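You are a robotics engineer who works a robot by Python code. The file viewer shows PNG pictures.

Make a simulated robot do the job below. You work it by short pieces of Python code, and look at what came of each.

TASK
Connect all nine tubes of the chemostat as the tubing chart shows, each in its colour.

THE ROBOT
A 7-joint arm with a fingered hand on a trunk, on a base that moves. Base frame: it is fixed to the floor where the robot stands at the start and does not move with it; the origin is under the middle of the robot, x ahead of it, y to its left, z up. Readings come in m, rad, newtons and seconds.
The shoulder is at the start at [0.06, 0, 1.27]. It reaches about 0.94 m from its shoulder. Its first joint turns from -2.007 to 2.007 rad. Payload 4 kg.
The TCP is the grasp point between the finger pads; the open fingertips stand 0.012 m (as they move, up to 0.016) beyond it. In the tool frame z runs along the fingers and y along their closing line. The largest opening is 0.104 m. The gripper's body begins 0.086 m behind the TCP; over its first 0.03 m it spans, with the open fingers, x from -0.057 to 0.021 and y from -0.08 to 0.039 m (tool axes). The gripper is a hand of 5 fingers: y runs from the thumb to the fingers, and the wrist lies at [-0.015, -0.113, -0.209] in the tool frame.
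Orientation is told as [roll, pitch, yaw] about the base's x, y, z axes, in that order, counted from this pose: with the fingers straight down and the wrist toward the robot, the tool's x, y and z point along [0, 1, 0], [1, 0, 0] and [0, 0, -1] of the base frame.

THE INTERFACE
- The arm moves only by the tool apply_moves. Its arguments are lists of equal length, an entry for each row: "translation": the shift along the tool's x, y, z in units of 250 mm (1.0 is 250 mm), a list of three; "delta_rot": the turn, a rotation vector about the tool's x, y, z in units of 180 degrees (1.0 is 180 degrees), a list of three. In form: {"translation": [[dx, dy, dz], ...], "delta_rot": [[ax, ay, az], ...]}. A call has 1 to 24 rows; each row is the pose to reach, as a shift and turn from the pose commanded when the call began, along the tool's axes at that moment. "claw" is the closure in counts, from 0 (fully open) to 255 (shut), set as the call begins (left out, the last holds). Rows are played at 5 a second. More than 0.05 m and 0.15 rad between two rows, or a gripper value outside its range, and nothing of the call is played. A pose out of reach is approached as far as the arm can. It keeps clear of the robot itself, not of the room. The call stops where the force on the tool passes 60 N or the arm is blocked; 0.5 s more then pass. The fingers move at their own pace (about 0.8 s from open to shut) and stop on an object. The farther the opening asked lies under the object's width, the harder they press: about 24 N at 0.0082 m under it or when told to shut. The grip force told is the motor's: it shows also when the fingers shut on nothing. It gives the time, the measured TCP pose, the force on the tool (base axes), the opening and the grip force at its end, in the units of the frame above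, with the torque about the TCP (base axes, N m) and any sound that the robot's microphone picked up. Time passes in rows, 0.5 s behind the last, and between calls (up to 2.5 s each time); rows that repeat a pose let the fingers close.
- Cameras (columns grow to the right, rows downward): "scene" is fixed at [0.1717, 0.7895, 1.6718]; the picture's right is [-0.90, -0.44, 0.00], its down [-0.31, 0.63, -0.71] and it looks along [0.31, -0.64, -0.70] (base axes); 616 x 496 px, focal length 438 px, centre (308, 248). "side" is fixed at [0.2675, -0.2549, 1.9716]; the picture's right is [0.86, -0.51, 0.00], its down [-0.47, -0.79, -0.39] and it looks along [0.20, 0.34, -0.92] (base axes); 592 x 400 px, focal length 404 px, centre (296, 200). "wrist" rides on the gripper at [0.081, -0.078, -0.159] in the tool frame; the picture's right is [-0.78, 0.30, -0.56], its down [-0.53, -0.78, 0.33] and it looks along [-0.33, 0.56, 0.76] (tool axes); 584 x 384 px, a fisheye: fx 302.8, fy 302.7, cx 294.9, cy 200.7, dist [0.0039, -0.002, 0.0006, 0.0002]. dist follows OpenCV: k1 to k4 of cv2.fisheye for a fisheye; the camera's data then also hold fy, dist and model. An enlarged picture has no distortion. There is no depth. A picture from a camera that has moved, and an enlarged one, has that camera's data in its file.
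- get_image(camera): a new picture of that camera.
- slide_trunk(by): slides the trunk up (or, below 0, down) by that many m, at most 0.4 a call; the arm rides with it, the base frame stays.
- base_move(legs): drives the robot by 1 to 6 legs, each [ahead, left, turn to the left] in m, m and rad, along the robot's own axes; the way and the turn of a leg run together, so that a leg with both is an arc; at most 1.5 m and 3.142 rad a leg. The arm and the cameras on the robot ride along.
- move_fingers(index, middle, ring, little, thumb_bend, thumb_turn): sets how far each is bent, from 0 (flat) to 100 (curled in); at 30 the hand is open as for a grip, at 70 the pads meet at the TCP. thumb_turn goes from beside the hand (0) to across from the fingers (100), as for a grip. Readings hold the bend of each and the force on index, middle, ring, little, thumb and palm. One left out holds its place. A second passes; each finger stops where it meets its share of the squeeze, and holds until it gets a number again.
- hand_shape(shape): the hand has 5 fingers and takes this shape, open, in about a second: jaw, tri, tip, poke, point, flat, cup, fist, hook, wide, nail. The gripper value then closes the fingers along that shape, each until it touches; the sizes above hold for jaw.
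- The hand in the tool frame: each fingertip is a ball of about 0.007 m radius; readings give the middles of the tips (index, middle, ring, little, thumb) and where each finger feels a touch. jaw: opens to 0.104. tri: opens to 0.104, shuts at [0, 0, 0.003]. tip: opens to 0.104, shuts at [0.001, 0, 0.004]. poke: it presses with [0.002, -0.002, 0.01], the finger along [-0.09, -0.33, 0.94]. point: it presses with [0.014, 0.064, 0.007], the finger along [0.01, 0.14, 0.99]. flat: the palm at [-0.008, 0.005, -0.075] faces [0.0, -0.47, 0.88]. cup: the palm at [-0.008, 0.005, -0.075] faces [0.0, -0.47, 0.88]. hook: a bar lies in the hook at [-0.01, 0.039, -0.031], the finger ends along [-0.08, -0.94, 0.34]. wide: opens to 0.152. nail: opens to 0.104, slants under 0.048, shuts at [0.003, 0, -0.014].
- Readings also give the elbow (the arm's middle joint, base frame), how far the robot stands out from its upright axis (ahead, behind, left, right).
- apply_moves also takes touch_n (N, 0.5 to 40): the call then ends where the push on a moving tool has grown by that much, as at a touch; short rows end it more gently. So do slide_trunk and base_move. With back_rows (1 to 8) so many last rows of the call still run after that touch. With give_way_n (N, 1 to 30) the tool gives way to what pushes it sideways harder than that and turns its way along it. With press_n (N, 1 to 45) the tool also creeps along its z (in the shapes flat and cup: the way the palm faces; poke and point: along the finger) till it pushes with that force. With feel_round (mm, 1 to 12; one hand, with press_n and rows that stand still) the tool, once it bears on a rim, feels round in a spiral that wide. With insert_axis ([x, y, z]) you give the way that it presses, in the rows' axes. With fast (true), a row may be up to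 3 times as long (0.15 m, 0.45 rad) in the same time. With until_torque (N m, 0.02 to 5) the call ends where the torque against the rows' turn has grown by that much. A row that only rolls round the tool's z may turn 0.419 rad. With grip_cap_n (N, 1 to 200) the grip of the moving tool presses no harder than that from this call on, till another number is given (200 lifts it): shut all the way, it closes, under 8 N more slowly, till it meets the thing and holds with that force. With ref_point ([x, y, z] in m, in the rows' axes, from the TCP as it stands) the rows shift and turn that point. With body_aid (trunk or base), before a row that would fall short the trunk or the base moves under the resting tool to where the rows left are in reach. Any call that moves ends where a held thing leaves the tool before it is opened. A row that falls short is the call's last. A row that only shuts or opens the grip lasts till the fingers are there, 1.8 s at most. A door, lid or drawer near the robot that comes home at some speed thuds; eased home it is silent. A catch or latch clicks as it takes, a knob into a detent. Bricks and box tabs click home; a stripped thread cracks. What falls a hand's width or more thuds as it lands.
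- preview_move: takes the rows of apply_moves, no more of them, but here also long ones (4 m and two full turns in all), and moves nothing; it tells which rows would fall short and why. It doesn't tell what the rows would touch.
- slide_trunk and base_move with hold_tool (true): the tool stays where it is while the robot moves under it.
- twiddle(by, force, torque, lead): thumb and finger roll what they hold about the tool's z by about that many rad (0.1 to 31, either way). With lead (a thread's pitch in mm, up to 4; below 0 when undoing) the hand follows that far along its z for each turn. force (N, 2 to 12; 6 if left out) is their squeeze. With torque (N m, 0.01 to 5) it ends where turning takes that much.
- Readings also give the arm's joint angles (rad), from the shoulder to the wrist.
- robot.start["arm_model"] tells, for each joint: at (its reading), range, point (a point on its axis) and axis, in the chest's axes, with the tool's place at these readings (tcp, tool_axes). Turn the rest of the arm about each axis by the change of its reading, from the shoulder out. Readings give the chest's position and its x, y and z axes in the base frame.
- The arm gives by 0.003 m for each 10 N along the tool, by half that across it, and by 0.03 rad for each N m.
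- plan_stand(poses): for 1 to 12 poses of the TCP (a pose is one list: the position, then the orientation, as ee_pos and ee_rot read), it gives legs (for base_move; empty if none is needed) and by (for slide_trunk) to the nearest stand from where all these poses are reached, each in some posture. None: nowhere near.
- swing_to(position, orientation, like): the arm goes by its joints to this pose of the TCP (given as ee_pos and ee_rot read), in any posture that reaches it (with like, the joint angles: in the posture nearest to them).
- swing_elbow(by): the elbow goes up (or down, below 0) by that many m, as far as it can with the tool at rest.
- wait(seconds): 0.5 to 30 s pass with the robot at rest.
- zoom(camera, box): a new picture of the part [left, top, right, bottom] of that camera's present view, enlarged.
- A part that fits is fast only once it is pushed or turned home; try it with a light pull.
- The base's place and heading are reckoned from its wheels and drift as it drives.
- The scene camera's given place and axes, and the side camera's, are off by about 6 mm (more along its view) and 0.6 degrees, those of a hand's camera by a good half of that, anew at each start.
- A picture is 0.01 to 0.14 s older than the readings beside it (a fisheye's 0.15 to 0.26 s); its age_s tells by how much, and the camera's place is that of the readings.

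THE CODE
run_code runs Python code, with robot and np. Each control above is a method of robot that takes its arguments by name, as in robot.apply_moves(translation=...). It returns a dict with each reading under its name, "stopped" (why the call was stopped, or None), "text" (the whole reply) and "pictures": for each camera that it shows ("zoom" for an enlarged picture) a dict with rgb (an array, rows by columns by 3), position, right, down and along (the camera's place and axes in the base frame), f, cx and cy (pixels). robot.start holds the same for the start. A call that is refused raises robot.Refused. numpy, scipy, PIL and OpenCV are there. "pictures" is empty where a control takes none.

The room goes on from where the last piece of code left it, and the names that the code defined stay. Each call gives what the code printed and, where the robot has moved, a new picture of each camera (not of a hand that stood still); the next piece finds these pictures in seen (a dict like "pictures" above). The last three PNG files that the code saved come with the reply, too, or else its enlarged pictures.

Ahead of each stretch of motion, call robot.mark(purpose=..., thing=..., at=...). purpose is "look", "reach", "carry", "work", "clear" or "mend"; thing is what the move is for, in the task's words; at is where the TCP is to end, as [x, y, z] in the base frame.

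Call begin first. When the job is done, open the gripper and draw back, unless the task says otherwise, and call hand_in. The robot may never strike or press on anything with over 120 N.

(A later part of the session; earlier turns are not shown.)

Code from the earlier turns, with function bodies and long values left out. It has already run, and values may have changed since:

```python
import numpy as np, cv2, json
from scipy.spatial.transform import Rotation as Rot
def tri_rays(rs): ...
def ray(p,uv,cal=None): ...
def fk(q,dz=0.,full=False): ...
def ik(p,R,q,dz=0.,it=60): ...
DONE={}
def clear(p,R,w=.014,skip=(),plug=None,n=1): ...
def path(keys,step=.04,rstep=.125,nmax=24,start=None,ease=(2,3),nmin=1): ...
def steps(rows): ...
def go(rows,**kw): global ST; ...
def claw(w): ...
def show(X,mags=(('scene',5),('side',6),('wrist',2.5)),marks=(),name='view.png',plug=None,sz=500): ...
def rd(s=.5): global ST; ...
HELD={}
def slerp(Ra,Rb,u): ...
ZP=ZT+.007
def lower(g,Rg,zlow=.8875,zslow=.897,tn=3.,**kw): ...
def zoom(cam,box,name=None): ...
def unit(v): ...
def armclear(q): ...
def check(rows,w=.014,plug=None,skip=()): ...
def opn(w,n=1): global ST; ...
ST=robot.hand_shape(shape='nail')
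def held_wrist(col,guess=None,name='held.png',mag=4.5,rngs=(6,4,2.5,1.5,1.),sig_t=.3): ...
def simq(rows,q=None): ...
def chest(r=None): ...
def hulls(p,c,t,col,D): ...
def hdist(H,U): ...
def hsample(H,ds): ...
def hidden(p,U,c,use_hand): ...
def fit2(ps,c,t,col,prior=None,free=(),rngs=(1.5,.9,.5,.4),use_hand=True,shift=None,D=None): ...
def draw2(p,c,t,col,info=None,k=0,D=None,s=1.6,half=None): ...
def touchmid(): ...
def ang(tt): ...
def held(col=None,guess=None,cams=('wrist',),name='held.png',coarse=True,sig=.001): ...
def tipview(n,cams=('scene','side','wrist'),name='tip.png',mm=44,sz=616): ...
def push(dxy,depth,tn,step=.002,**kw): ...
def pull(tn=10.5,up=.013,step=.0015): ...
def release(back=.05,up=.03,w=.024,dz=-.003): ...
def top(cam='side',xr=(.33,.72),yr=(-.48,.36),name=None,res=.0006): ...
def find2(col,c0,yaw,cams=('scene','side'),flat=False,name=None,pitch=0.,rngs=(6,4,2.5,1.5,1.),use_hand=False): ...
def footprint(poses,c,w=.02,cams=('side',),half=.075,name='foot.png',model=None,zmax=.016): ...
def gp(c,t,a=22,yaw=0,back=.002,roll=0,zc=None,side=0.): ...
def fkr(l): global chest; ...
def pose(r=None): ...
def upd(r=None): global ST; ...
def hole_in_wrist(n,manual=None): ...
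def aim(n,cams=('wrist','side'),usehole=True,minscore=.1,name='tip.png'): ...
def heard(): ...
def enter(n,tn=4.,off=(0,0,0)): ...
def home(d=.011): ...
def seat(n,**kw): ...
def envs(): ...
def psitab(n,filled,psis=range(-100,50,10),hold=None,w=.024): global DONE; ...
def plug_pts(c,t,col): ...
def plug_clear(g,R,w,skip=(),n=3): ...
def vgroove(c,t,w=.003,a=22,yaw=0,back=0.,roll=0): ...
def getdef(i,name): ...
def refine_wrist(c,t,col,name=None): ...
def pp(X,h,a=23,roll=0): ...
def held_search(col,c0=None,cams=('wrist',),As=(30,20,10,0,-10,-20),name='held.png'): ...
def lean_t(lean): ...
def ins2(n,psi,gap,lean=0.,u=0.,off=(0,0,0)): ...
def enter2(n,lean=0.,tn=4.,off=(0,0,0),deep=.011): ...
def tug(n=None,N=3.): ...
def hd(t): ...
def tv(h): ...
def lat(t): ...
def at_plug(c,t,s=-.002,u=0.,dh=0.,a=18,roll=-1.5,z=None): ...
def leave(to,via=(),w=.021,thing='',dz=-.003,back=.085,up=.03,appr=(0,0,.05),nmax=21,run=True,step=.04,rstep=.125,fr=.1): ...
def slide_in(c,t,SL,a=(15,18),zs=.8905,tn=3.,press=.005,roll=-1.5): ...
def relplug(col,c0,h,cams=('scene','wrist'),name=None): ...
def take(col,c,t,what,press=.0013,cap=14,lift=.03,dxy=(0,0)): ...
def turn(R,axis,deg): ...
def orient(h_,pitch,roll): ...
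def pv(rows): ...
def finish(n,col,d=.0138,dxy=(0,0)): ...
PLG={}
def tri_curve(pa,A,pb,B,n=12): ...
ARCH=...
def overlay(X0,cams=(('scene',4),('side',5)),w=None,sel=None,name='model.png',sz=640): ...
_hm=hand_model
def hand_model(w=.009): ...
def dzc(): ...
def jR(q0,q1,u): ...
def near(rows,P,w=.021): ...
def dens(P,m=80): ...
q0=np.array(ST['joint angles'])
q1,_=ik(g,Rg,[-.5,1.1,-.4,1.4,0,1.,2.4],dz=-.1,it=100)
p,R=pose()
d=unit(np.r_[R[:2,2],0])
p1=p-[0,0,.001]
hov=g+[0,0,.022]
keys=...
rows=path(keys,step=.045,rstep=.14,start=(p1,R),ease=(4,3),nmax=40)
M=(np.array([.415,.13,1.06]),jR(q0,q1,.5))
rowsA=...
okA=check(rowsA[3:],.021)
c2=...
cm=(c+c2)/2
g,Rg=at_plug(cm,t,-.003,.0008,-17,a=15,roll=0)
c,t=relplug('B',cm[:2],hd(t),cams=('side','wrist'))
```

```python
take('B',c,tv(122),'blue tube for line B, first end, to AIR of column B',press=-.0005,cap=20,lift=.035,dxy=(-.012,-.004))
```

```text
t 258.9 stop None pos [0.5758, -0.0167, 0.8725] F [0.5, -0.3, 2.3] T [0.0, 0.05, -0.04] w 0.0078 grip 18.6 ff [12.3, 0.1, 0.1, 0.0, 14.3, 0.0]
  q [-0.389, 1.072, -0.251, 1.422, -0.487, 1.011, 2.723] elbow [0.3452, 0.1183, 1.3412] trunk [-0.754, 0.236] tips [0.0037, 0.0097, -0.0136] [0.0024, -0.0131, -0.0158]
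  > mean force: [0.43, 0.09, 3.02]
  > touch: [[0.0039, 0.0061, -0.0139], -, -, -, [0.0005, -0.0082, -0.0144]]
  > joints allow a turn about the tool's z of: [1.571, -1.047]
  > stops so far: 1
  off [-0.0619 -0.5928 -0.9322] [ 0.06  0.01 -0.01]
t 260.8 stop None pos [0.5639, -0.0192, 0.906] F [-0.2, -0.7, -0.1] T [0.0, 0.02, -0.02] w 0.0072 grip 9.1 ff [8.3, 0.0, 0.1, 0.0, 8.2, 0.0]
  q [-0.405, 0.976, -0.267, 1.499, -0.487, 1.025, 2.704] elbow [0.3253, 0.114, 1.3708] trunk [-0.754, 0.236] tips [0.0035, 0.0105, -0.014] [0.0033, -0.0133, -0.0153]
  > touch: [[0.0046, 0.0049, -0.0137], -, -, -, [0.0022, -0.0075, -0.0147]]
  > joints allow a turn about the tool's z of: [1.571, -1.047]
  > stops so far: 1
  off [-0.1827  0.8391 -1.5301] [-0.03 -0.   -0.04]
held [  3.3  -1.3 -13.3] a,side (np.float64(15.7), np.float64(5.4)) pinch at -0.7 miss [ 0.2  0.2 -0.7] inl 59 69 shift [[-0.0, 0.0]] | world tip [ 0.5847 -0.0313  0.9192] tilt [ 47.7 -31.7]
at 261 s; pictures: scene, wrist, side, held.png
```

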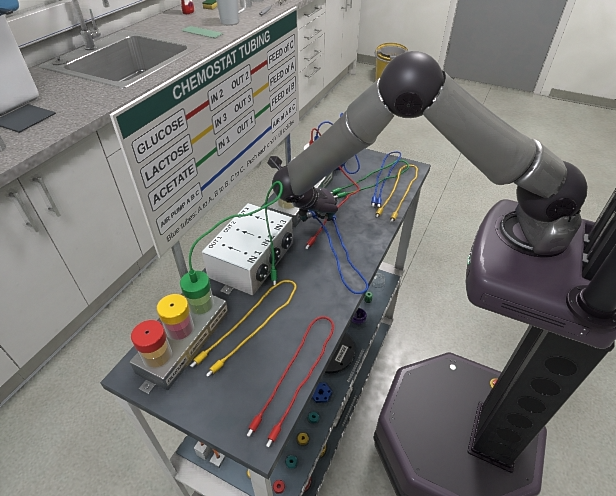

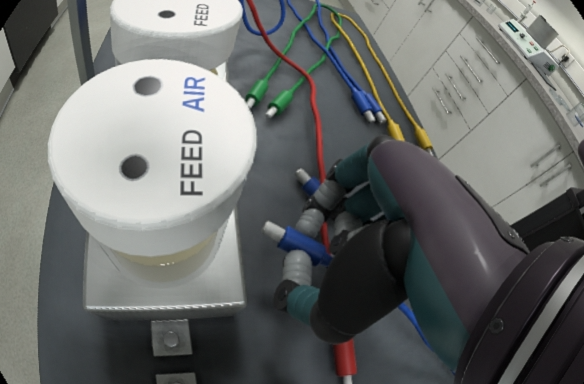

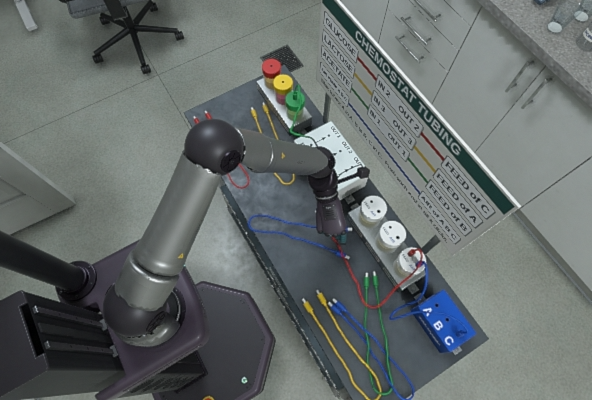

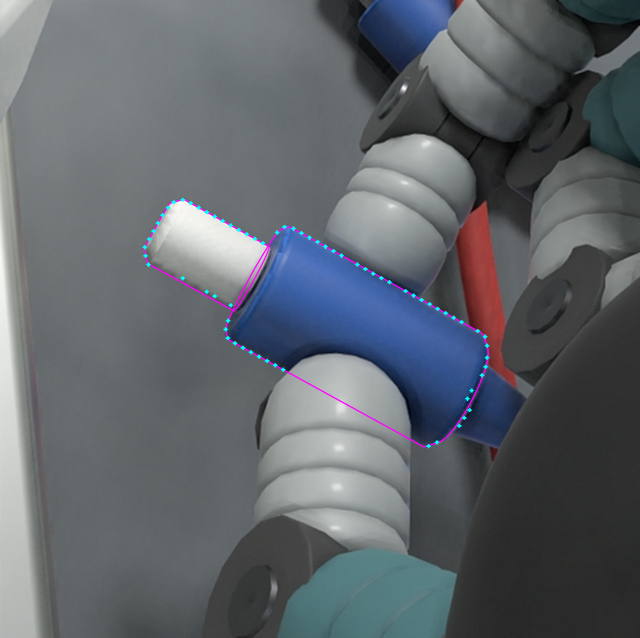

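```python
p,R=pose(); h,Rh=ins2('AB',-62,.014,0.); pl=(HELD['c'],HELD['t'])
print('seated',clear(*ins2('AB',-62,-.013,0.),.021,n=4)); print(Rot.from_matrix(Rh@R.T).as_rotvec(degrees=True))
q0=np.array(ST['joint angles']); q1,e=ik(h,Rh,[-.74,1.4,-1.2,1.9,.1,-.8,-.1],dz=-.1,it=100); print(q1.round(2),e)
for nm_,f in[('geo',lambda u:slerp(R,Rh,u)),('joint',lambda u:jR(q0,q1,u))]:
    keys=[(np.array([.545,-.05,.99]),f(.08)),(np.array([.55,-.10,1.08]),f(.5)),(h+[-.04,.01,.035],f(.95)),(h+[0,0,.012],Rh),(h,Rh)]
    rows=path(keys,step=.025,rstep=.135,ease=(2,3),nmax=30); qs,e=simq(rows)
    print(nm_,len(rows),pv(rows),min(clear(*r,.008,plug=pl) for r in rows),min(near(rows,dens(ARCH[2:]),.008),key=lambda x:x[1])); print(qs[::4].round(2))
    print('rear dir',np.array([-(r[1]@HELD['t']) for r in rows[::4]]).round(2).tolist())
```

```text
seated [(0.0018, 'colB', 'iDIP'), (0.0099, 'colA', 'iPIP'), (0.0224, 'colC', 'ttip'), (0.0251, 'board', 'iPIP')]
[-77.8859  84.066  112.8191]
[-0.84  1.34 -1.25  1.9  -0.06 -0.56 -0.17] 4.90218932408489e-07
geo 26 every row is in reach (0.014, 'colB', 'ptip') (0, 13, 'forearm')
[[-0.43  0.97 -0.3   1.5  -0.47  1.03  2.67]
 [-0.54  0.85 -0.44  1.58 -0.61  1.11  2.37]
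 [-0.64  0.81 -0.53  1.68 -0.9   1.09  2.09]
 [-0.72  0.79 -0.61  1.81 -1.24  0.97  1.9 ]
 [-0.76  0.8  -0.71  1.94 -1.69  0.78  1.86]
 [-0.68  0.8  -0.75  2.   -2.33  0.68  1.94]
 [-0.06  0.73 -0.13  1.91 -2.66  0.8   1.51]]
rear dir [[-0.84, 0.54, 0.02], [-0.94, 0.32, 0.11], [-0.94, 0.02, 0.33], [-0.79, -0.18, 0.59], [-0.51, -0.24, 0.82], [-0.19, -0.14, 0.97], [-0.0, -0.0, 1.0]]
joint 27 every row is in reach (0.014, 'colB', 'ptip') (0, 15, 'forearm')
[[-0.41  0.96 -0.28  1.51 -0.48  1.02  2.67]
 [-0.43  0.74 -0.36  1.66 -0.59  0.97  2.27]
 [-0.4   0.58 -0.36  1.76 -0.79  0.85  1.84]
 [-0.38  0.51 -0.37  1.82 -1.03  0.72  1.5 ]
 [-0.44  0.53 -0.44  1.89 -1.44  0.58  1.42]
 [-0.47  0.6  -0.51  1.96 -2.12  0.55  1.64]
 [-0.03  0.68 -0.08  1.93 -2.63  0.78  1.48]]
rear dir [[-0.84, 0.54, 0.02], [-0.96, 0.24, 0.14], [-0.93, -0.2, 0.32], [-0.69, -0.49, 0.53], [-0.38, -0.52, 0.76], [-0.13, -0.33, 0.94], [-0.0, -0.03, 1.0]]
at 261 s; pictures: scene, wrist, side
```

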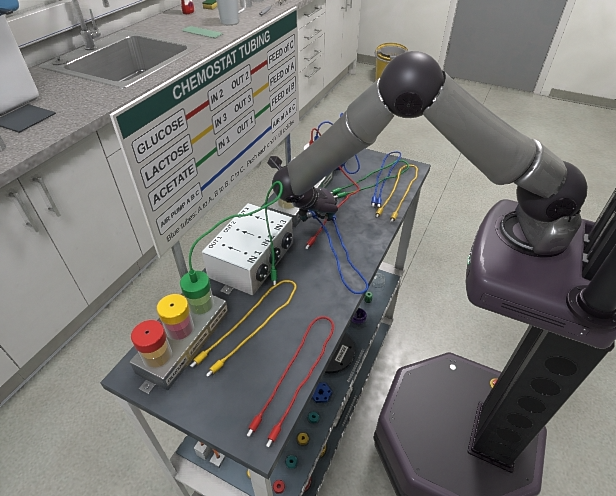

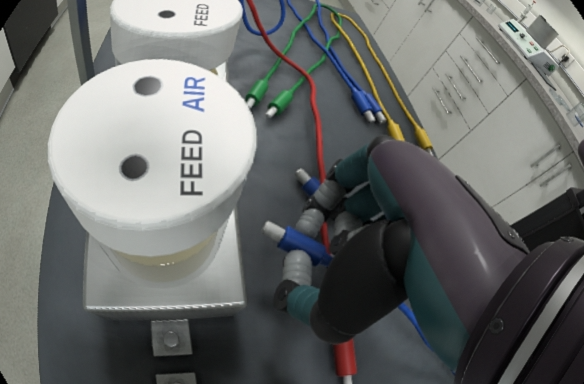

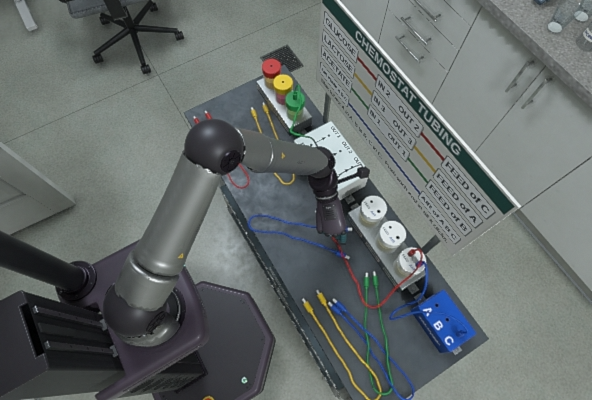

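```python
f=lambda u:slerp(R,Rh,u); h=h+[0,0,.002]
keys=[(np.array([.545,-.05,.99]),f(.1)),(np.array([.55,-.10,1.08]),f(.52)),(h+[-.04,.01,.033],f(.95)),(h+[0,0,.01],Rh),(h,Rh)]
rows=path(keys,step=.03,rstep=.146,ease=(2,2),nmax=24); print(steps(rows))
if check(rows,.008,plug=pl) and steps(rows)[1]<.149:
    robot.mark(purpose='carry',thing='blue tube for line B, first end, to AIR of column B',at=h.tolist()); go(rows); rd(.5)
    if ST['width']>.004: held_search('B',As=(25,15,5,-5),cams=('wrist','side'))
    show(np.array([.54,-.03,.96]),mags=(('scene',2.4),('side',2.4)),sz=600)
```

```text
(np.float64(0.028776019116847195), 0.14021982785128737)
rows 23 steps [0.029 0.14 ] least 22 (0.016, 'colB', 'ptip') end (0.016, 'colB', 'ptip') forearm (0.082, 'pump') qend [-0.04  0.74 -0.11  1.9  -2.67  0.81  1.5 ] ik 0.0002
   ['every row is in reach']
t 265.9 stop None pos [0.6522, -0.14, 1.0449] F [-0.4, 0.9, 0.1] T [-0.06, -0.01, 0.0] w 0.0081 grip 8.9 ff [8.0, 0.0, 0.1, 0.1, 8.0, 0.1]
  q [-0.365, 0.812, -0.517, 1.908, -2.738, 0.709, 1.833] elbow [0.2943, 0.0912, 1.4164] trunk [-0.754, 0.236] tips [0.0043, 0.0097, -0.0142] [0.0022, -0.0134, -0.0159]
  > touch: [[0.0042, 0.0056, -0.0131], -, -, -, [0.0017, -0.0078, -0.0153]]
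  > joints allow a turn about the tool's z of: [2.094, -3.491]
  > stops so far: 1
  off [-1.1614 -1.6211 -0.7695] [ 0.29 -0.1  -0.06]
t 266.6 stop None pos [0.6523, -0.1401, 1.0449] F [0.1, -0.1, -0.1] T [0.04, -0.01, 0.02] w 0.0081 grip 9.2 ff [7.9, 0.0, 0.0, 0.0, 8.0, 0.0]
  q [-0.363, 0.812, -0.517, 1.908, -2.738, 0.709, 1.834] elbow [0.2966, 0.0888, 1.4133] trunk [-0.754, 0.236] tips [0.0043, 0.0097, -0.0142] [0.0022, -0.0134, -0.0159]
  > mean force: [0.16, -0.45, -0.11]
  > touch: [[0.0042, 0.0063, -0.0142], -, -, -, [0.0014, -0.0067, -0.014]]
  > stops so far: 1
held [  2.8  -0.8 -13.4] a,side (np.float64(5.0), np.float64(-2.8)) pinch at -0.0 miss [ 0.1 -0.1 -0.8] inl 84 95 shift [[-0.0, 0.0], [0.4, -0.9]] | world tip [ 0.6401 -0.1264  1.0214] tilt [-12.1   5.6]
at 267 s; pictures: scene, wrist, side, held.png, view.png
```

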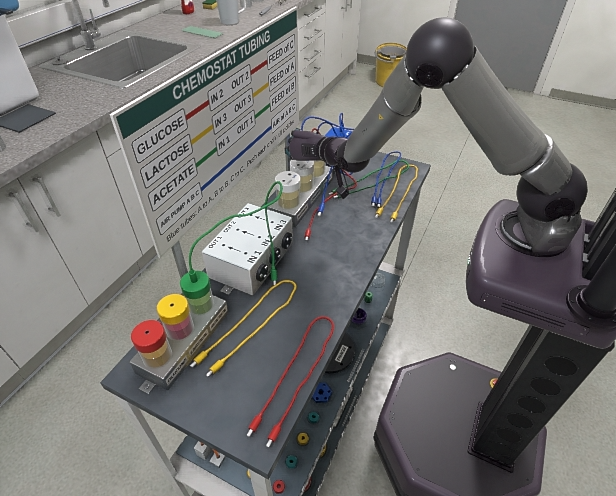

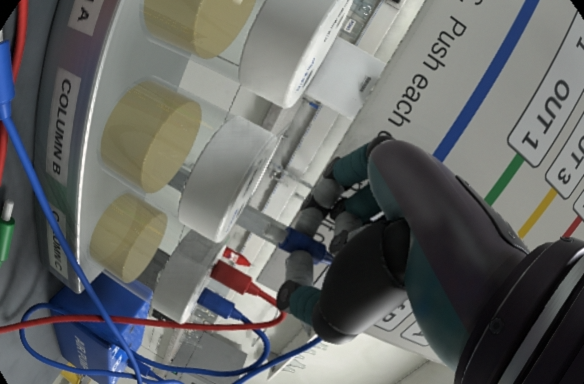

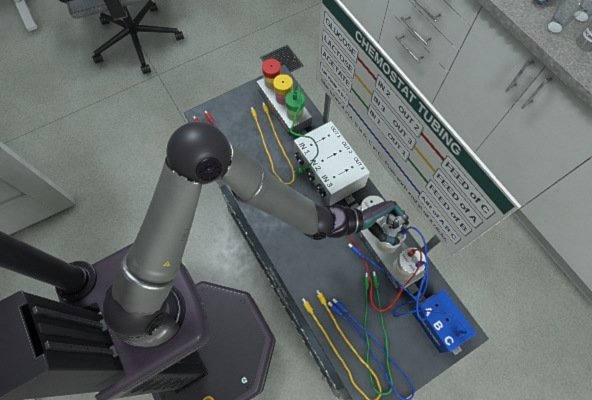

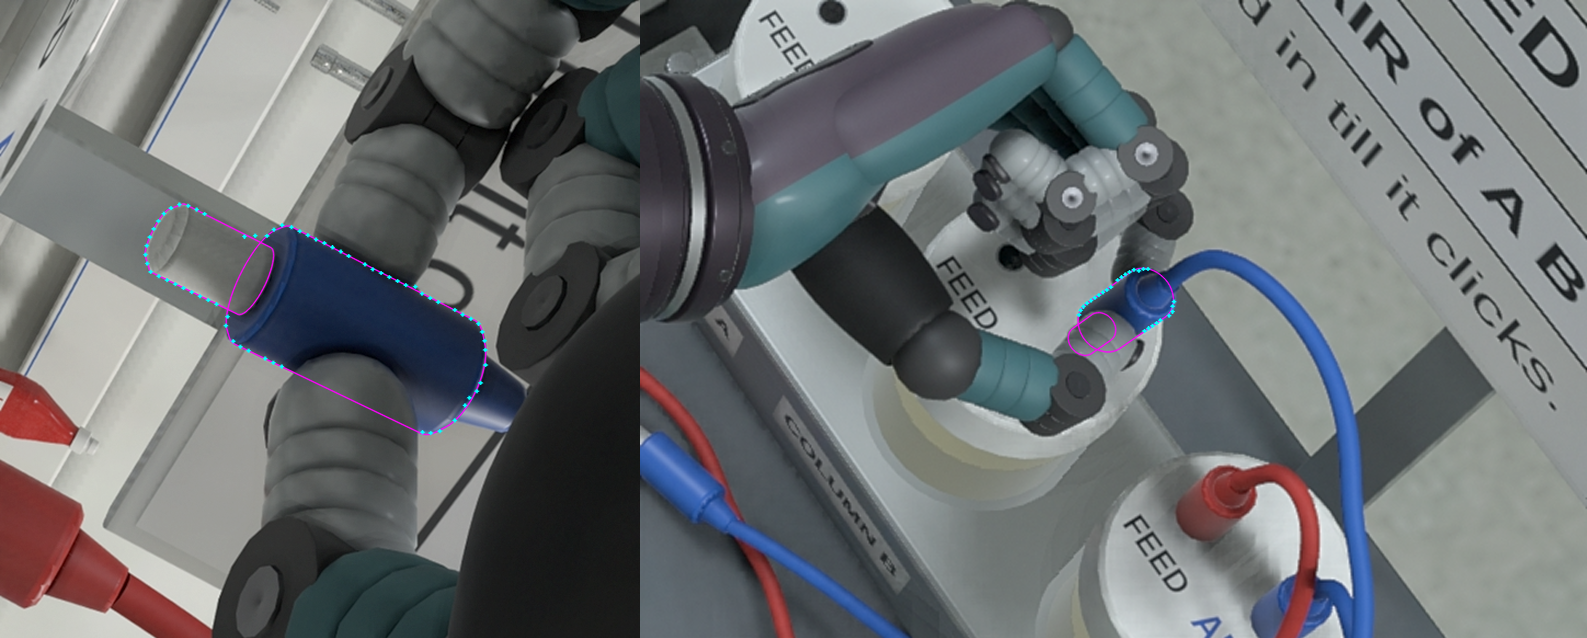

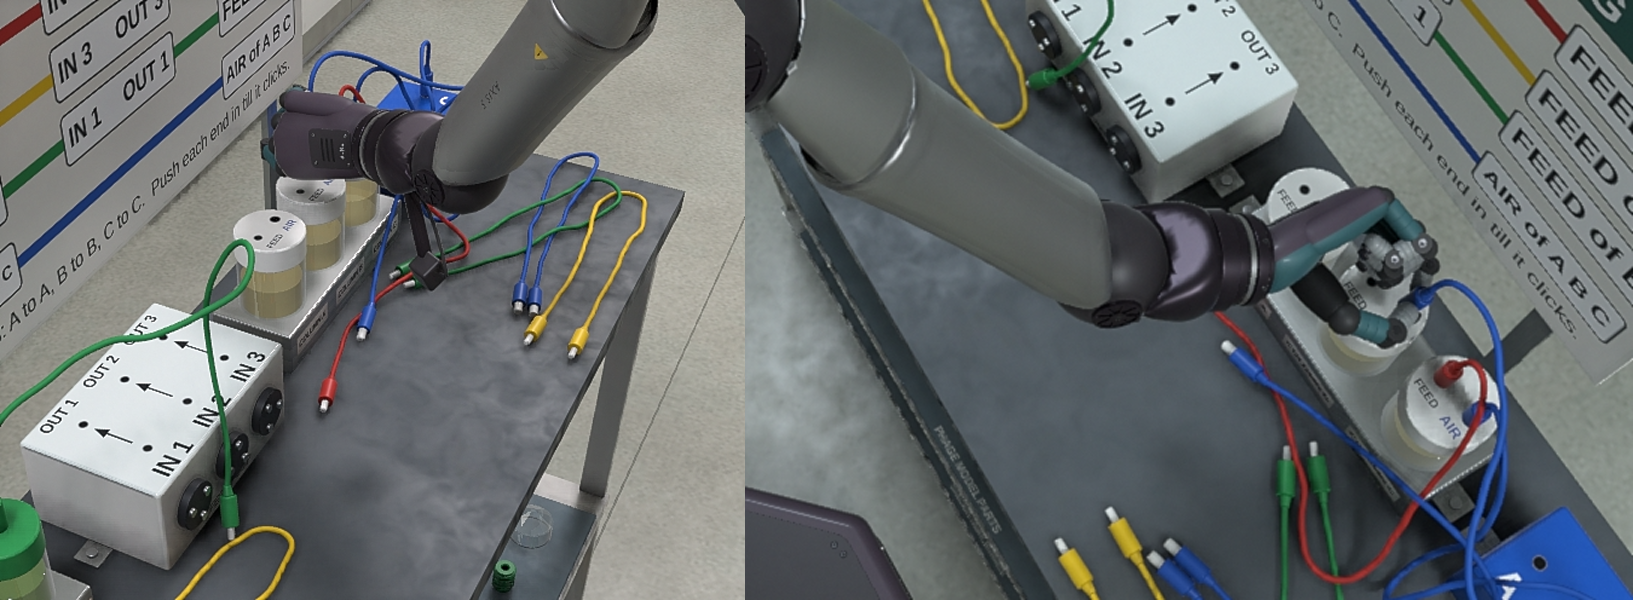

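```python
def hover5(n,psi,lean,what,cams=('wrist','side'),gap=.0055,usehole=False):
    p,R=pose(); h,Rh=ins2(n,psi,gap,lean); pl=(HELD['c'],HELD['t'])
    print('seated',clear(*ins2(n,psi,-.013,lean,1),.021,n=3))
    rows=path([(np.r_[h[:2],(p[2]+h[2])/2+.002],slerp(R,Rh,.7)),(h,Rh)],step=.006,rstep=.065,ease=(1,2)); rows+=[rows[-1]]
    if check(rows,w=.008,plug=pl):
        robot.mark(purpose='carry',thing=what,at=h.tolist()); go(rows)
        if ST['width']>.004: return aim(n,cams=cams,usehole=usehole)
hover5('AB',-56,5.,'blue tube for line B, first end, to AIR of column B')
```

```text
seated [(0.0033, 'colB', 'ttip'), (0.0067, 'colA', 'palm'), (0.019, 'colC', 'ttip')]
rows 6 steps [0.003 0.054] least 4 (0.0055, 'colB', 'ptip') end (0.0055, 'colB', 'ptip') forearm (0.118, 'colA') qend [-0.3   0.91 -0.46  1.93 -2.83  1.01  1.95] ik 0.0002
   ['every row is in reach']
t 268.1 stop None pos [0.6566, -0.1404, 1.0376] F [0.3, -0.3, -0.1] T [0.0, 0.01, 0.01] w 0.0081 grip 8.7 ff [8.0, 0.0, 0.1, 0.2, 8.1, 0.1]
  q [-0.314, 0.913, -0.487, 1.932, -2.831, 1.004, 1.972] elbow [0.3209, 0.0845, 1.3859] trunk [-0.754, 0.236] tips [0.0043, 0.0097, -0.0142] [0.0022, -0.0134, -0.0159]
  > touch: [[0.0039, 0.0055, -0.0138], -, -, -, [0.0017, -0.0069, -0.0152]]
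  > joints allow a turn about the tool's z of: [1.92, 0.0]
  > stops so far: 1
  off [ 1.1746 -0.7975  1.0442] [-0.12  0.24 -0.01]
held [  2.8  -0.9 -13.5] a,side (np.float64(4.7), np.float64(-3.2)) pinch at 0.1 miss [ 0.1  0.1 -0.7] inl 55 67 shift [[-0.0, 0.0]] | world tip [ 0.6466 -0.1272  1.0112] tilt [-3.5  4.2]
all views: moved [ 0.4 -0.5  0.2] points [74, 21] inl 78 95 shift [[0.1, -0.2], [-0.0, 0.1]]
tip to port mm [-1.1  0.6 -6.5] tilt [-3.5  4.2]
at 268 s; pictures: scene, wrist, side, tip.png
```

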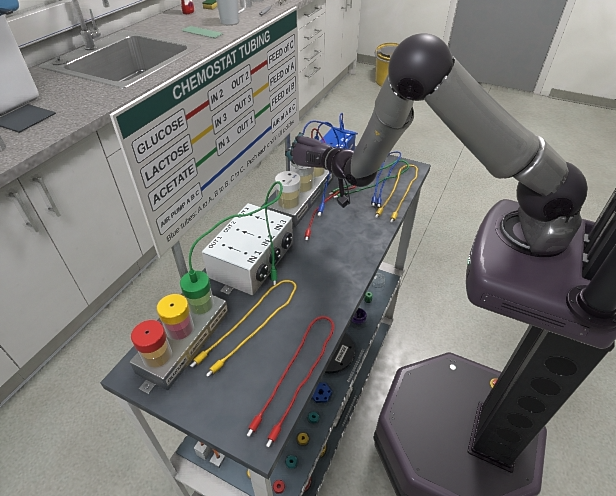

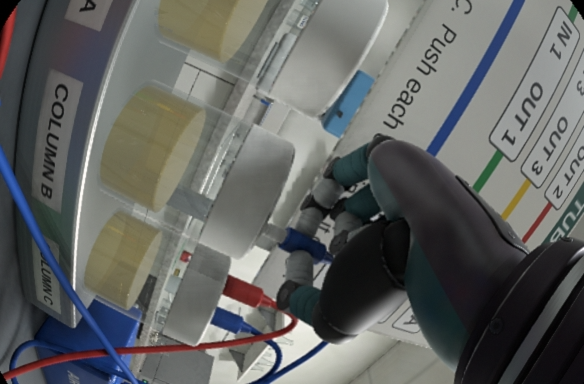

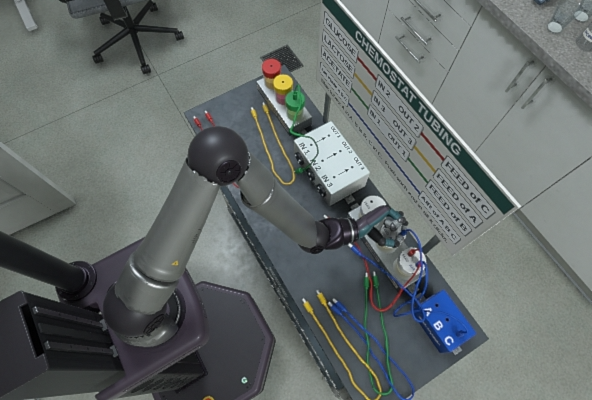

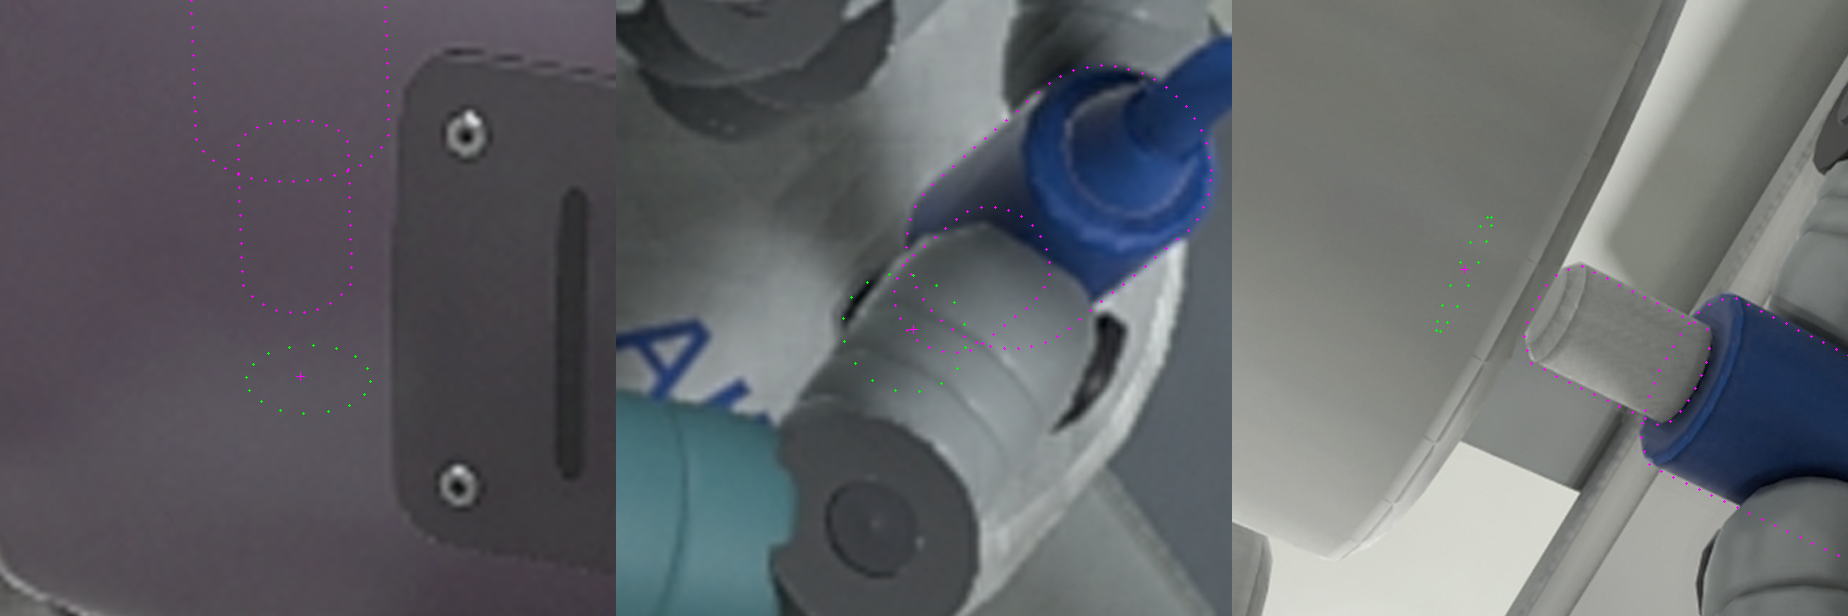

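```python
def seat2(n,col,lean,off=(0,0,0),d=.0140):
    dep=enter2(n,lean,tn=3.5,off=off)
    if dep>.0035 and ST['width']>.004: return finish(n,col,d)
    tipview(n); return False
seat2('AB','B',5.)
```

```text
t 270.7 stop stopped in row 9: the force on the tool changed by as much as was asked; the commanded pose now lies on the row's line, as far along as the tool got pos [0.6546, -0.1388, 1.0252] F [3.1, -0.5, 1.9] T [0.02, -0.1, -0.02] w 0.0059 grip 15.8 ff [15.0, 0.1, 0.0, 0.0, 12.9, 0.1]
  q [-0.311, 0.949, -0.471, 1.93, -2.812, 1.054, 1.979] elbow [0.3311, 0.0864, 1.3773] trunk [-0.754, 0.236] tips [0.0069, 0.0081, -0.013] [0.0039, -0.011, -0.0162]
  > touch: [[0.008, 0.0044, -0.0118], -, -, -, [0.0029, -0.0068, -0.0149]]
  > joints allow a turn about the tool's z of: [1.92, -3.316]
  > stops so far: 1
  > stopped in row 9: the force on the tool changed by as much as was asked; the commanded pose now lies on the row's line, as far along as the tool got
  off [ 0.7797 -0.803   5.7846] [-0.1  -0.32  0.04]
depth mm 4.9
t 272.6 stop stopped in row 7: the force on the tool changed by as much as was asked; the commanded pose now lies on the row's line, as far along as the tool got pos [0.6547, -0.1376, 1.0209] F [-0.9, -0.4, 2.3] T [0.04, 0.03, 0.04] w 0.006 grip 20.0 ff [17.2, 0.0, 0.1, 0.0, 18.4, 0.0]
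  q [-0.304, 0.962, -0.463, 1.925, -2.81, 1.063, 1.981] elbow [0.3346, 0.0849, 1.3737] trunk [-0.754, 0.236] tips [0.0034, 0.0085, -0.0138] [0.0022, -0.011, -0.0161]
  > touch: [[0.004, 0.007, -0.014], -, -, -, [0.0021, -0.0058, -0.0162]]
  > joints allow a turn about the tool's z of: [1.745, -3.316]
  > stops so far: 1
  > stopped in row 7: the force on the tool changed by as much as was asked; the commanded pose now lies on the row's line, as far along as the tool got
  off [-0.0037  0.2552  8.7904] [ 0.16 -0.09 -0.05]
  sank 5.1
snapped False {'PC': 'B', 'AC': 'B', 'FC': 'R', 'ACE': 'G'}
at 273 s; pictures: scene, wrist, side, tip.png
```

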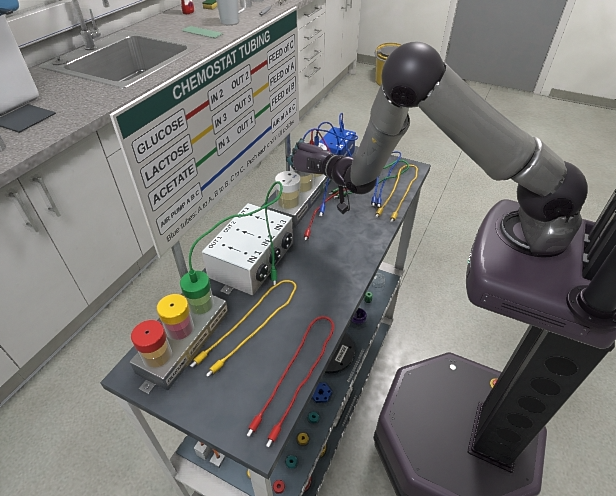

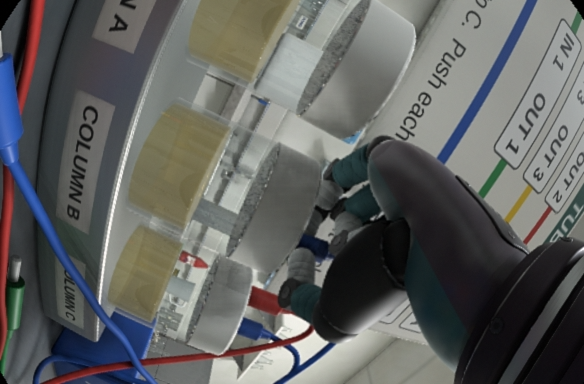

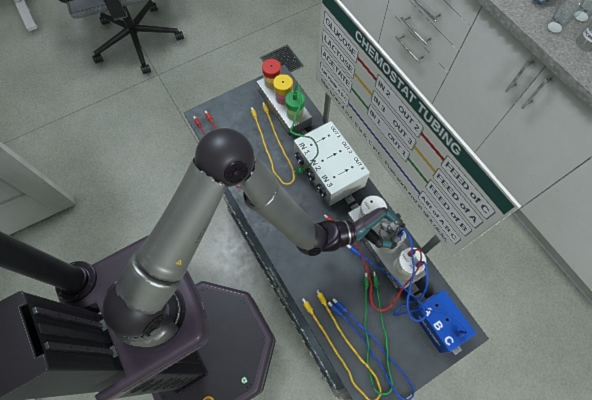

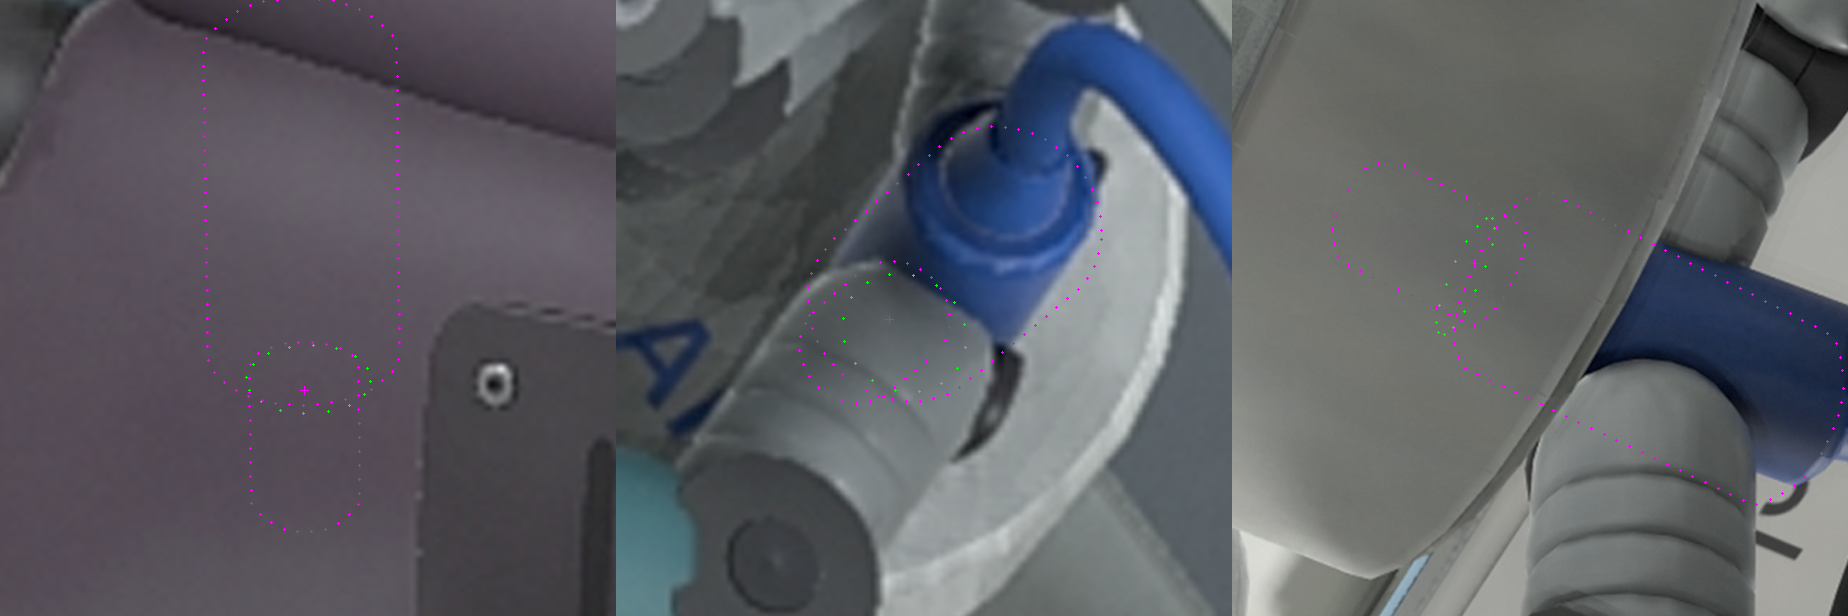

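```python
def finish(n,col,d=.0138,dxy=(0,0),lim=17.):
    F0=ST['contact_force'][2]; push(dxy,d,float(np.clip(lim-F0,8,22)),step=.0018); ok=any('snap' in h for h in heard())
    if ok:
        F=tug(n); print('pull N',F)
        if F<-1.2: DONE[n]=col
    tipview(n); print('snapped',ok,DONE); return ok
finish('AB','B',.0115,dxy=(-.0005,0))
```

```text
t 274.4 stop None pos [0.653, -0.1379, 1.015] F [-0.9, -1.4, 12.7] T [0.18, 0.08, 0.02] w 0.0059 grip 20.2 ff [17.0, 0.0, 0.1, 0.0, 17.3, 0.0]
  q [-0.302, 0.981, -0.457, 1.918, -2.805, 1.077, 1.979] elbow [0.3381, 0.0835, 1.3685] trunk [-0.754, 0.236] tips [0.0034, 0.0085, -0.0138] [0.0014, -0.011, -0.0167]
  > touch: [[0.0026, 0.0061, -0.0131], -, -, -, [0.0013, -0.0063, -0.0161]]
  > joints allow a turn about the tool's z of: [1.745, -3.316]
  > heard: snap
  > stops so far: 1
  off [-0.0811 -0.4244  5.8489] [-0.27 -0.01  0.11]
  sank 5.3
t 275.5 stop None pos [0.653, -0.1384, 1.0185] F [0.5, -0.5, -4.0] T [-0.03, -0.05, -0.02] w 0.0053 grip 19.5 ff [17.1, 0.0, 0.0, 0.0, 17.0, 0.0]
  q [-0.302, 0.963, -0.461, 1.929, -2.812, 1.063, 1.974] elbow [0.3343, 0.0875, 1.3741] trunk [-0.754, 0.236] tips [0.0034, 0.0085, -0.0138] [0.0032, -0.0106, -0.0157]
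  > touch: [[0.0039, 0.0063, -0.0145], -, -, -, [0.003, -0.0063, -0.0152]]
  > joints allow a turn about the tool's z of: [1.745, -3.316]
  > stops so far: 1
  off [-0.6735 -1.608  -7.6491] [-0.03  0.54 -0.05]
pull N -4.0
snapped True {'PC': 'B', 'AC': 'B', 'FC': 'R', 'ACE': 'G', 'AB': 'B'}
at 275 s; pictures: scene, wrist, side, tip.png
```

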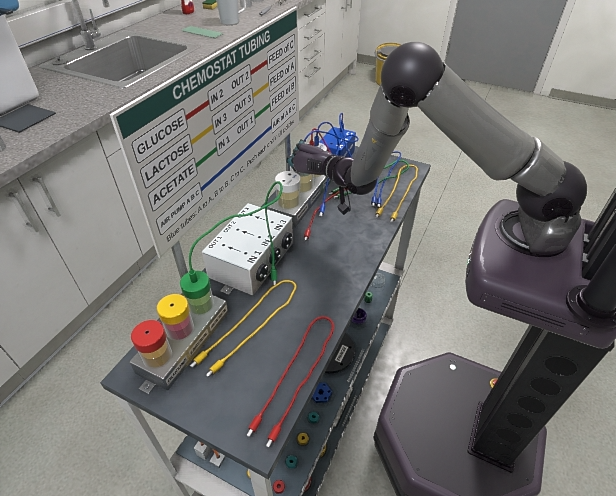

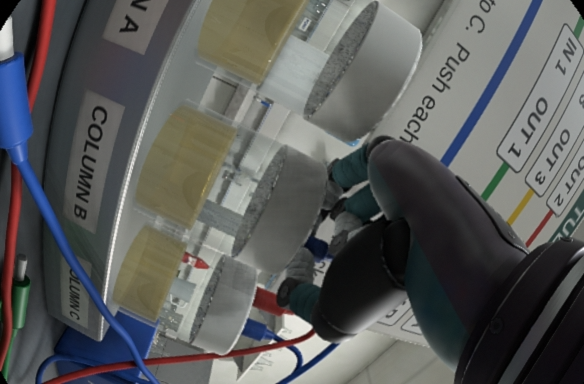

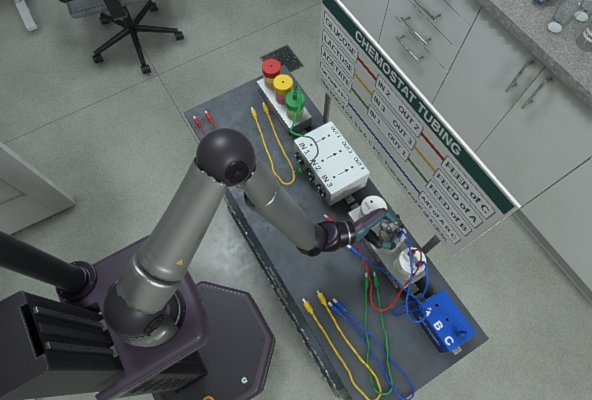

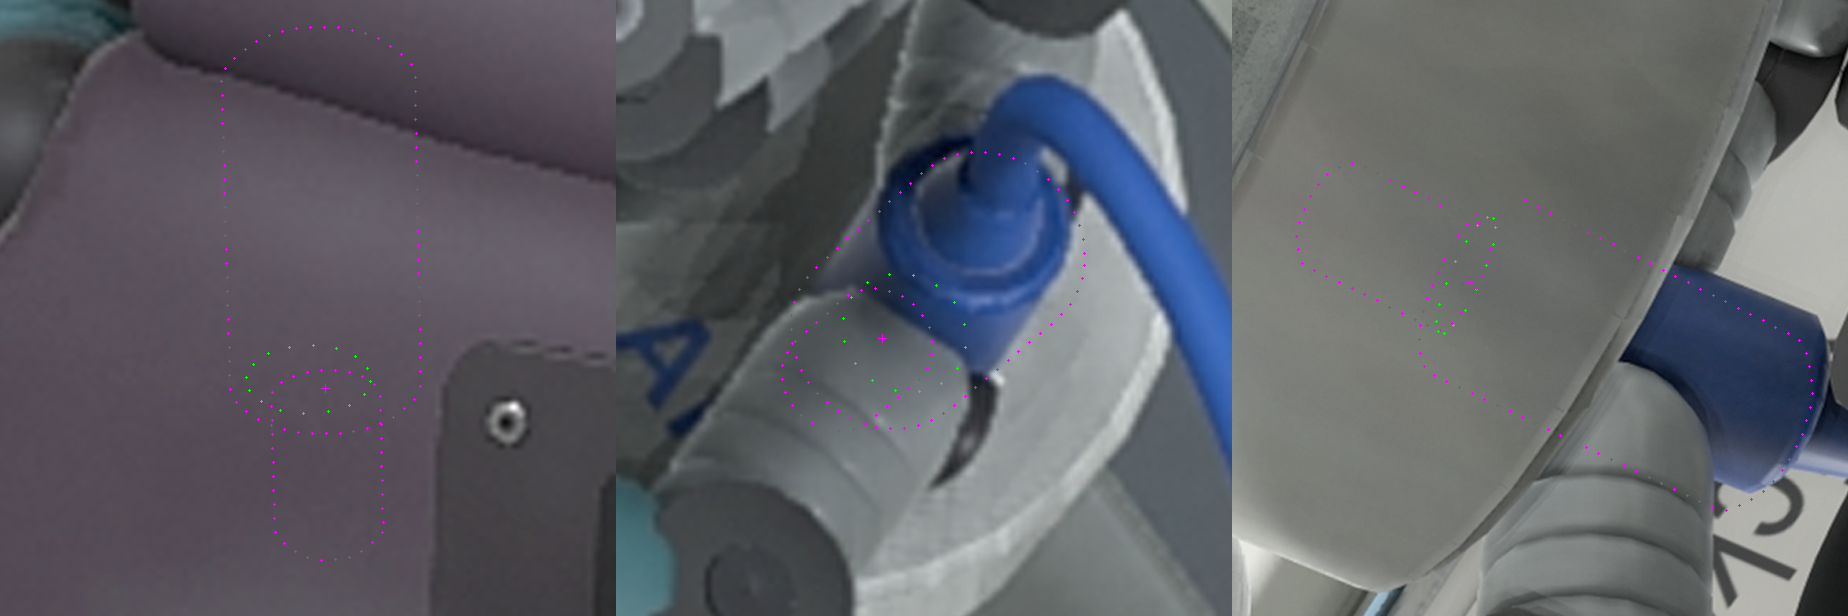

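```python
ps=show(np.array([.57,-.19,.96]),mags=(('scene',4.2),('side',3.2)),sz=660)
PLG={}
PLG['B2']=find2('B',(.553,-.055,.892),-15,cams=('scene','side'),pitch=-15,name='B2.png',rngs=(12,8,5,3,1.5,1))+('B',)
```

```text
plug [ 0.5634 -0.048   0.8974] yaw -0.3 pitch -17.4 inl 6 7
at 275 s; pictures: view.png, B2.png
```

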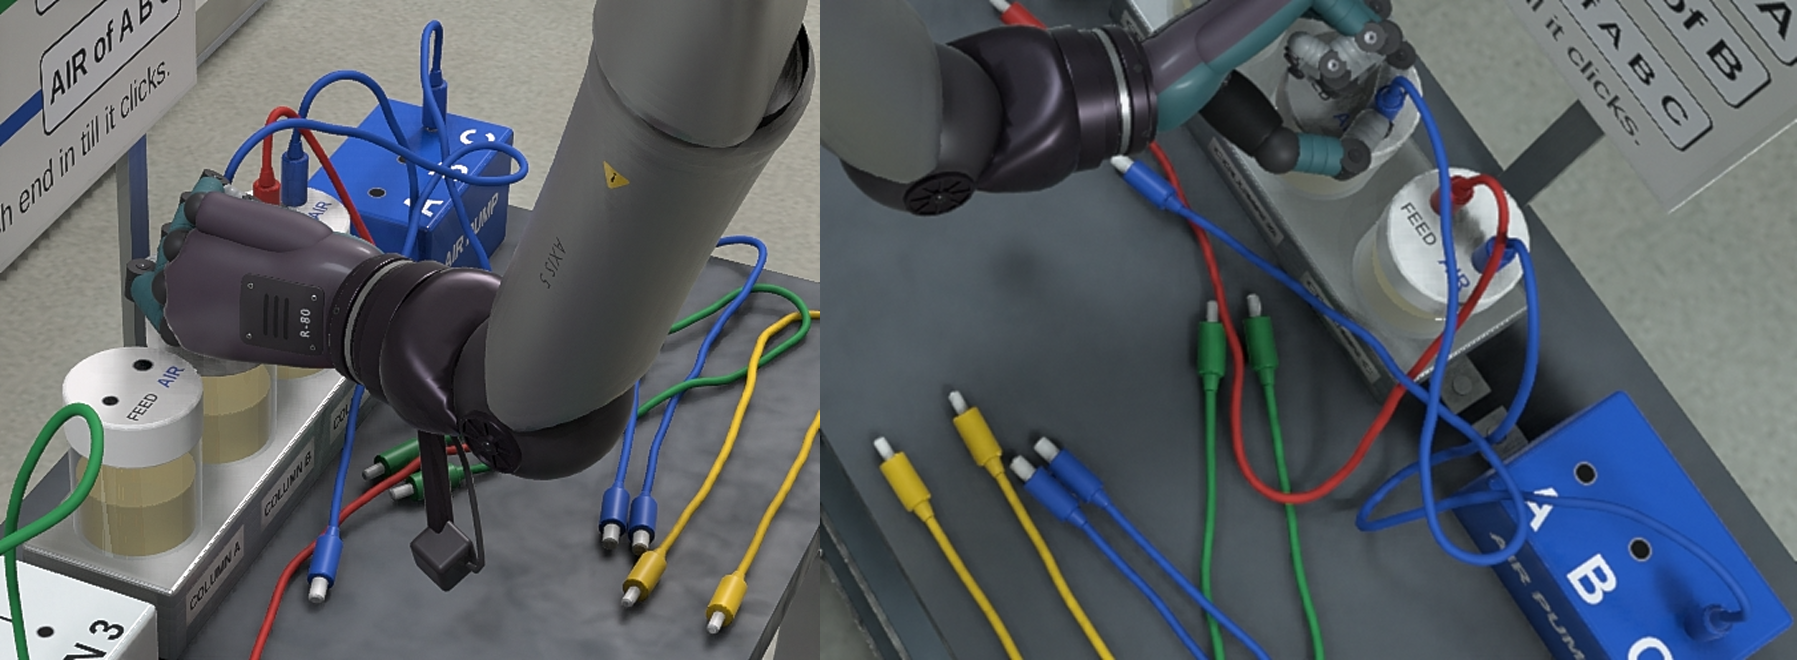

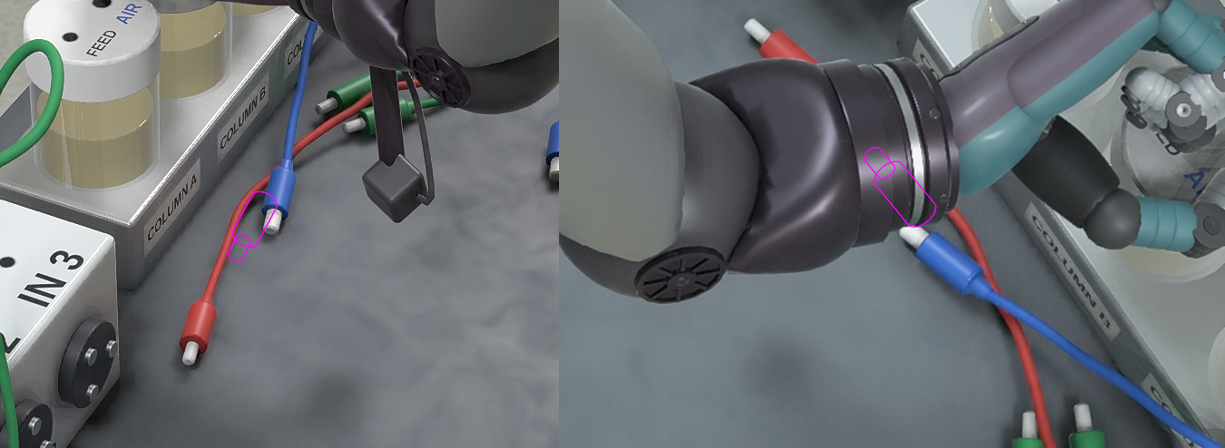

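```python
def pick(ps,sz,ua,ub):
    "3D point from pixels in a side-by-side show() picture"
    sa=ps[0]['rgb'].shape[0]/sz; sb=ps[1]['rgb'].shape[0]/sz; w0=int(round(ps[0]['rgb'].shape[1]/sa))
    X,e=tri_rays([ray(ps[0],np.array(ua,float)*sa),ray(ps[1],(np.array(ub,float)-[w0,0])*sb)]); return X
def from_ends(col,tip,neck,cams=('scene','side'),name=None):
    t=unit(tip-neck); c=tip-.025*t; return find2(col,c,hd(t),cams=cams,pitch=np.degrees(np.arcsin(t[2])),name=name)
tip=pick(ps,660,(316,599),(1117,159)); nk=pick(ps,660,(332,528),(1172,206)); print(tip,nk)
PLG['B2']=from_ends('B',tip,nk,name='B2.png')+('B',)
for k,col,c0,yw in [('GRa','G',(.547,-.169),35),('GRb','G',(.567,-.178),28),('RMa','R',(.55,.04),0)]:
    PLG[k]=find2(col,c0,yw,cams=('scene','side'),flat=True,rngs=(10,6,4,2.5,1.5,1))+(col,)
print('RM low',pick(ps,660,(290,570),(1160,150)),'BM apex',pick(ps,660,(526,165),(1490,562)))
c,t,_=PLG['B2']
for a in(0,10,20,28):
  for dh in(0,10,20):
    g,Rg=gp(c,t,a=a,yaw=-dh,back=.002); print(a,dh,clear(g,Rg,.021,n=3))
```

```text
[ 0.5595 -0.0585  0.8836] [ 0.5674 -0.0966  0.898 ]
plug [ 0.5649 -0.0804  0.8897] yaw -14.5 pitch -11.5 inl 82 89
plug [ 0.5436 -0.1679  0.8871] yaw 36.3 pitch 0.5 inl 66 85
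plug [ 0.5667 -0.1784  0.8875] yaw 25.8 pitch -0.5 inl 80 95
plug [0.5576 0.028  0.8873] yaw -15.3 pitch 0.9 inl 72 76
RM low [ 0.5792 -0.0674  0.8891] BM apex [ 0.5645 -0.3183  0.9916]
0 0 [(-0.0186, 'rackC', 'iPIP'), (0.0016, 'table', 'itip'), (0.0019, 'colB', 'lMCP')]
0 10 [(-0.0207, 'rackC', 'iPIP'), (0.0016, 'table', 'itip'), (0.0042, 'colB', 'iPIP')]
0 20 [(-0.0213, 'rackC', 'iPIP'), (-0.0029, 'colB', 'iPIP'), (0.0016, 'table', 'itip')]
10 0 [(-0.0195, 'rackC', 'iPIP'), (-0.0017, 'colB', 'rMCP'), (0.0016, 'table', 'itip')]
10 10 [(-0.021, 'rackC', 'iPIP'), (0.0013, 'colB', 'iPIP'), (0.0016, 'table', 'itip')]
10 20 [(-0.021, 'rackC', 'iPIP'), (-0.0052, 'colB', 'iPIP'), (0.0016, 'table', 'itip')]
20 0 [(-0.0204, 'rackC', 'iPIP'), (-0.0046, 'colB', 'rMCP'), (0.0017, 'table', 'itip')]
20 10 [(-0.0212, 'rackC', 'iPIP'), (-0.0017, 'colB', 'iPIP'), (0.0017, 'table', 'itip')]
20 20 [(-0.0207, 'rackC', 'iPIP'), (-0.0074, 'colB', 'iPIP'), (0.0017, 'table', 'itip')]
28 0 [(-0.0211, 'rackC', 'iPIP'), (-0.0049, 'colB', 'rMCP'), (0.0018, 'table', 'itip')]
28 10 [(-0.0215, 'rackC', 'iPIP'), (-0.004, 'colB', 'iPIP'), (0.0018, 'table', 'itip')]
28 20 [(-0.0204, 'rackC', 'iPIP'), (-0.009, 'colB', 'iPIP'), (0.0018, 'table', 'itip')]
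at 275 s; pictures: B2.png
```

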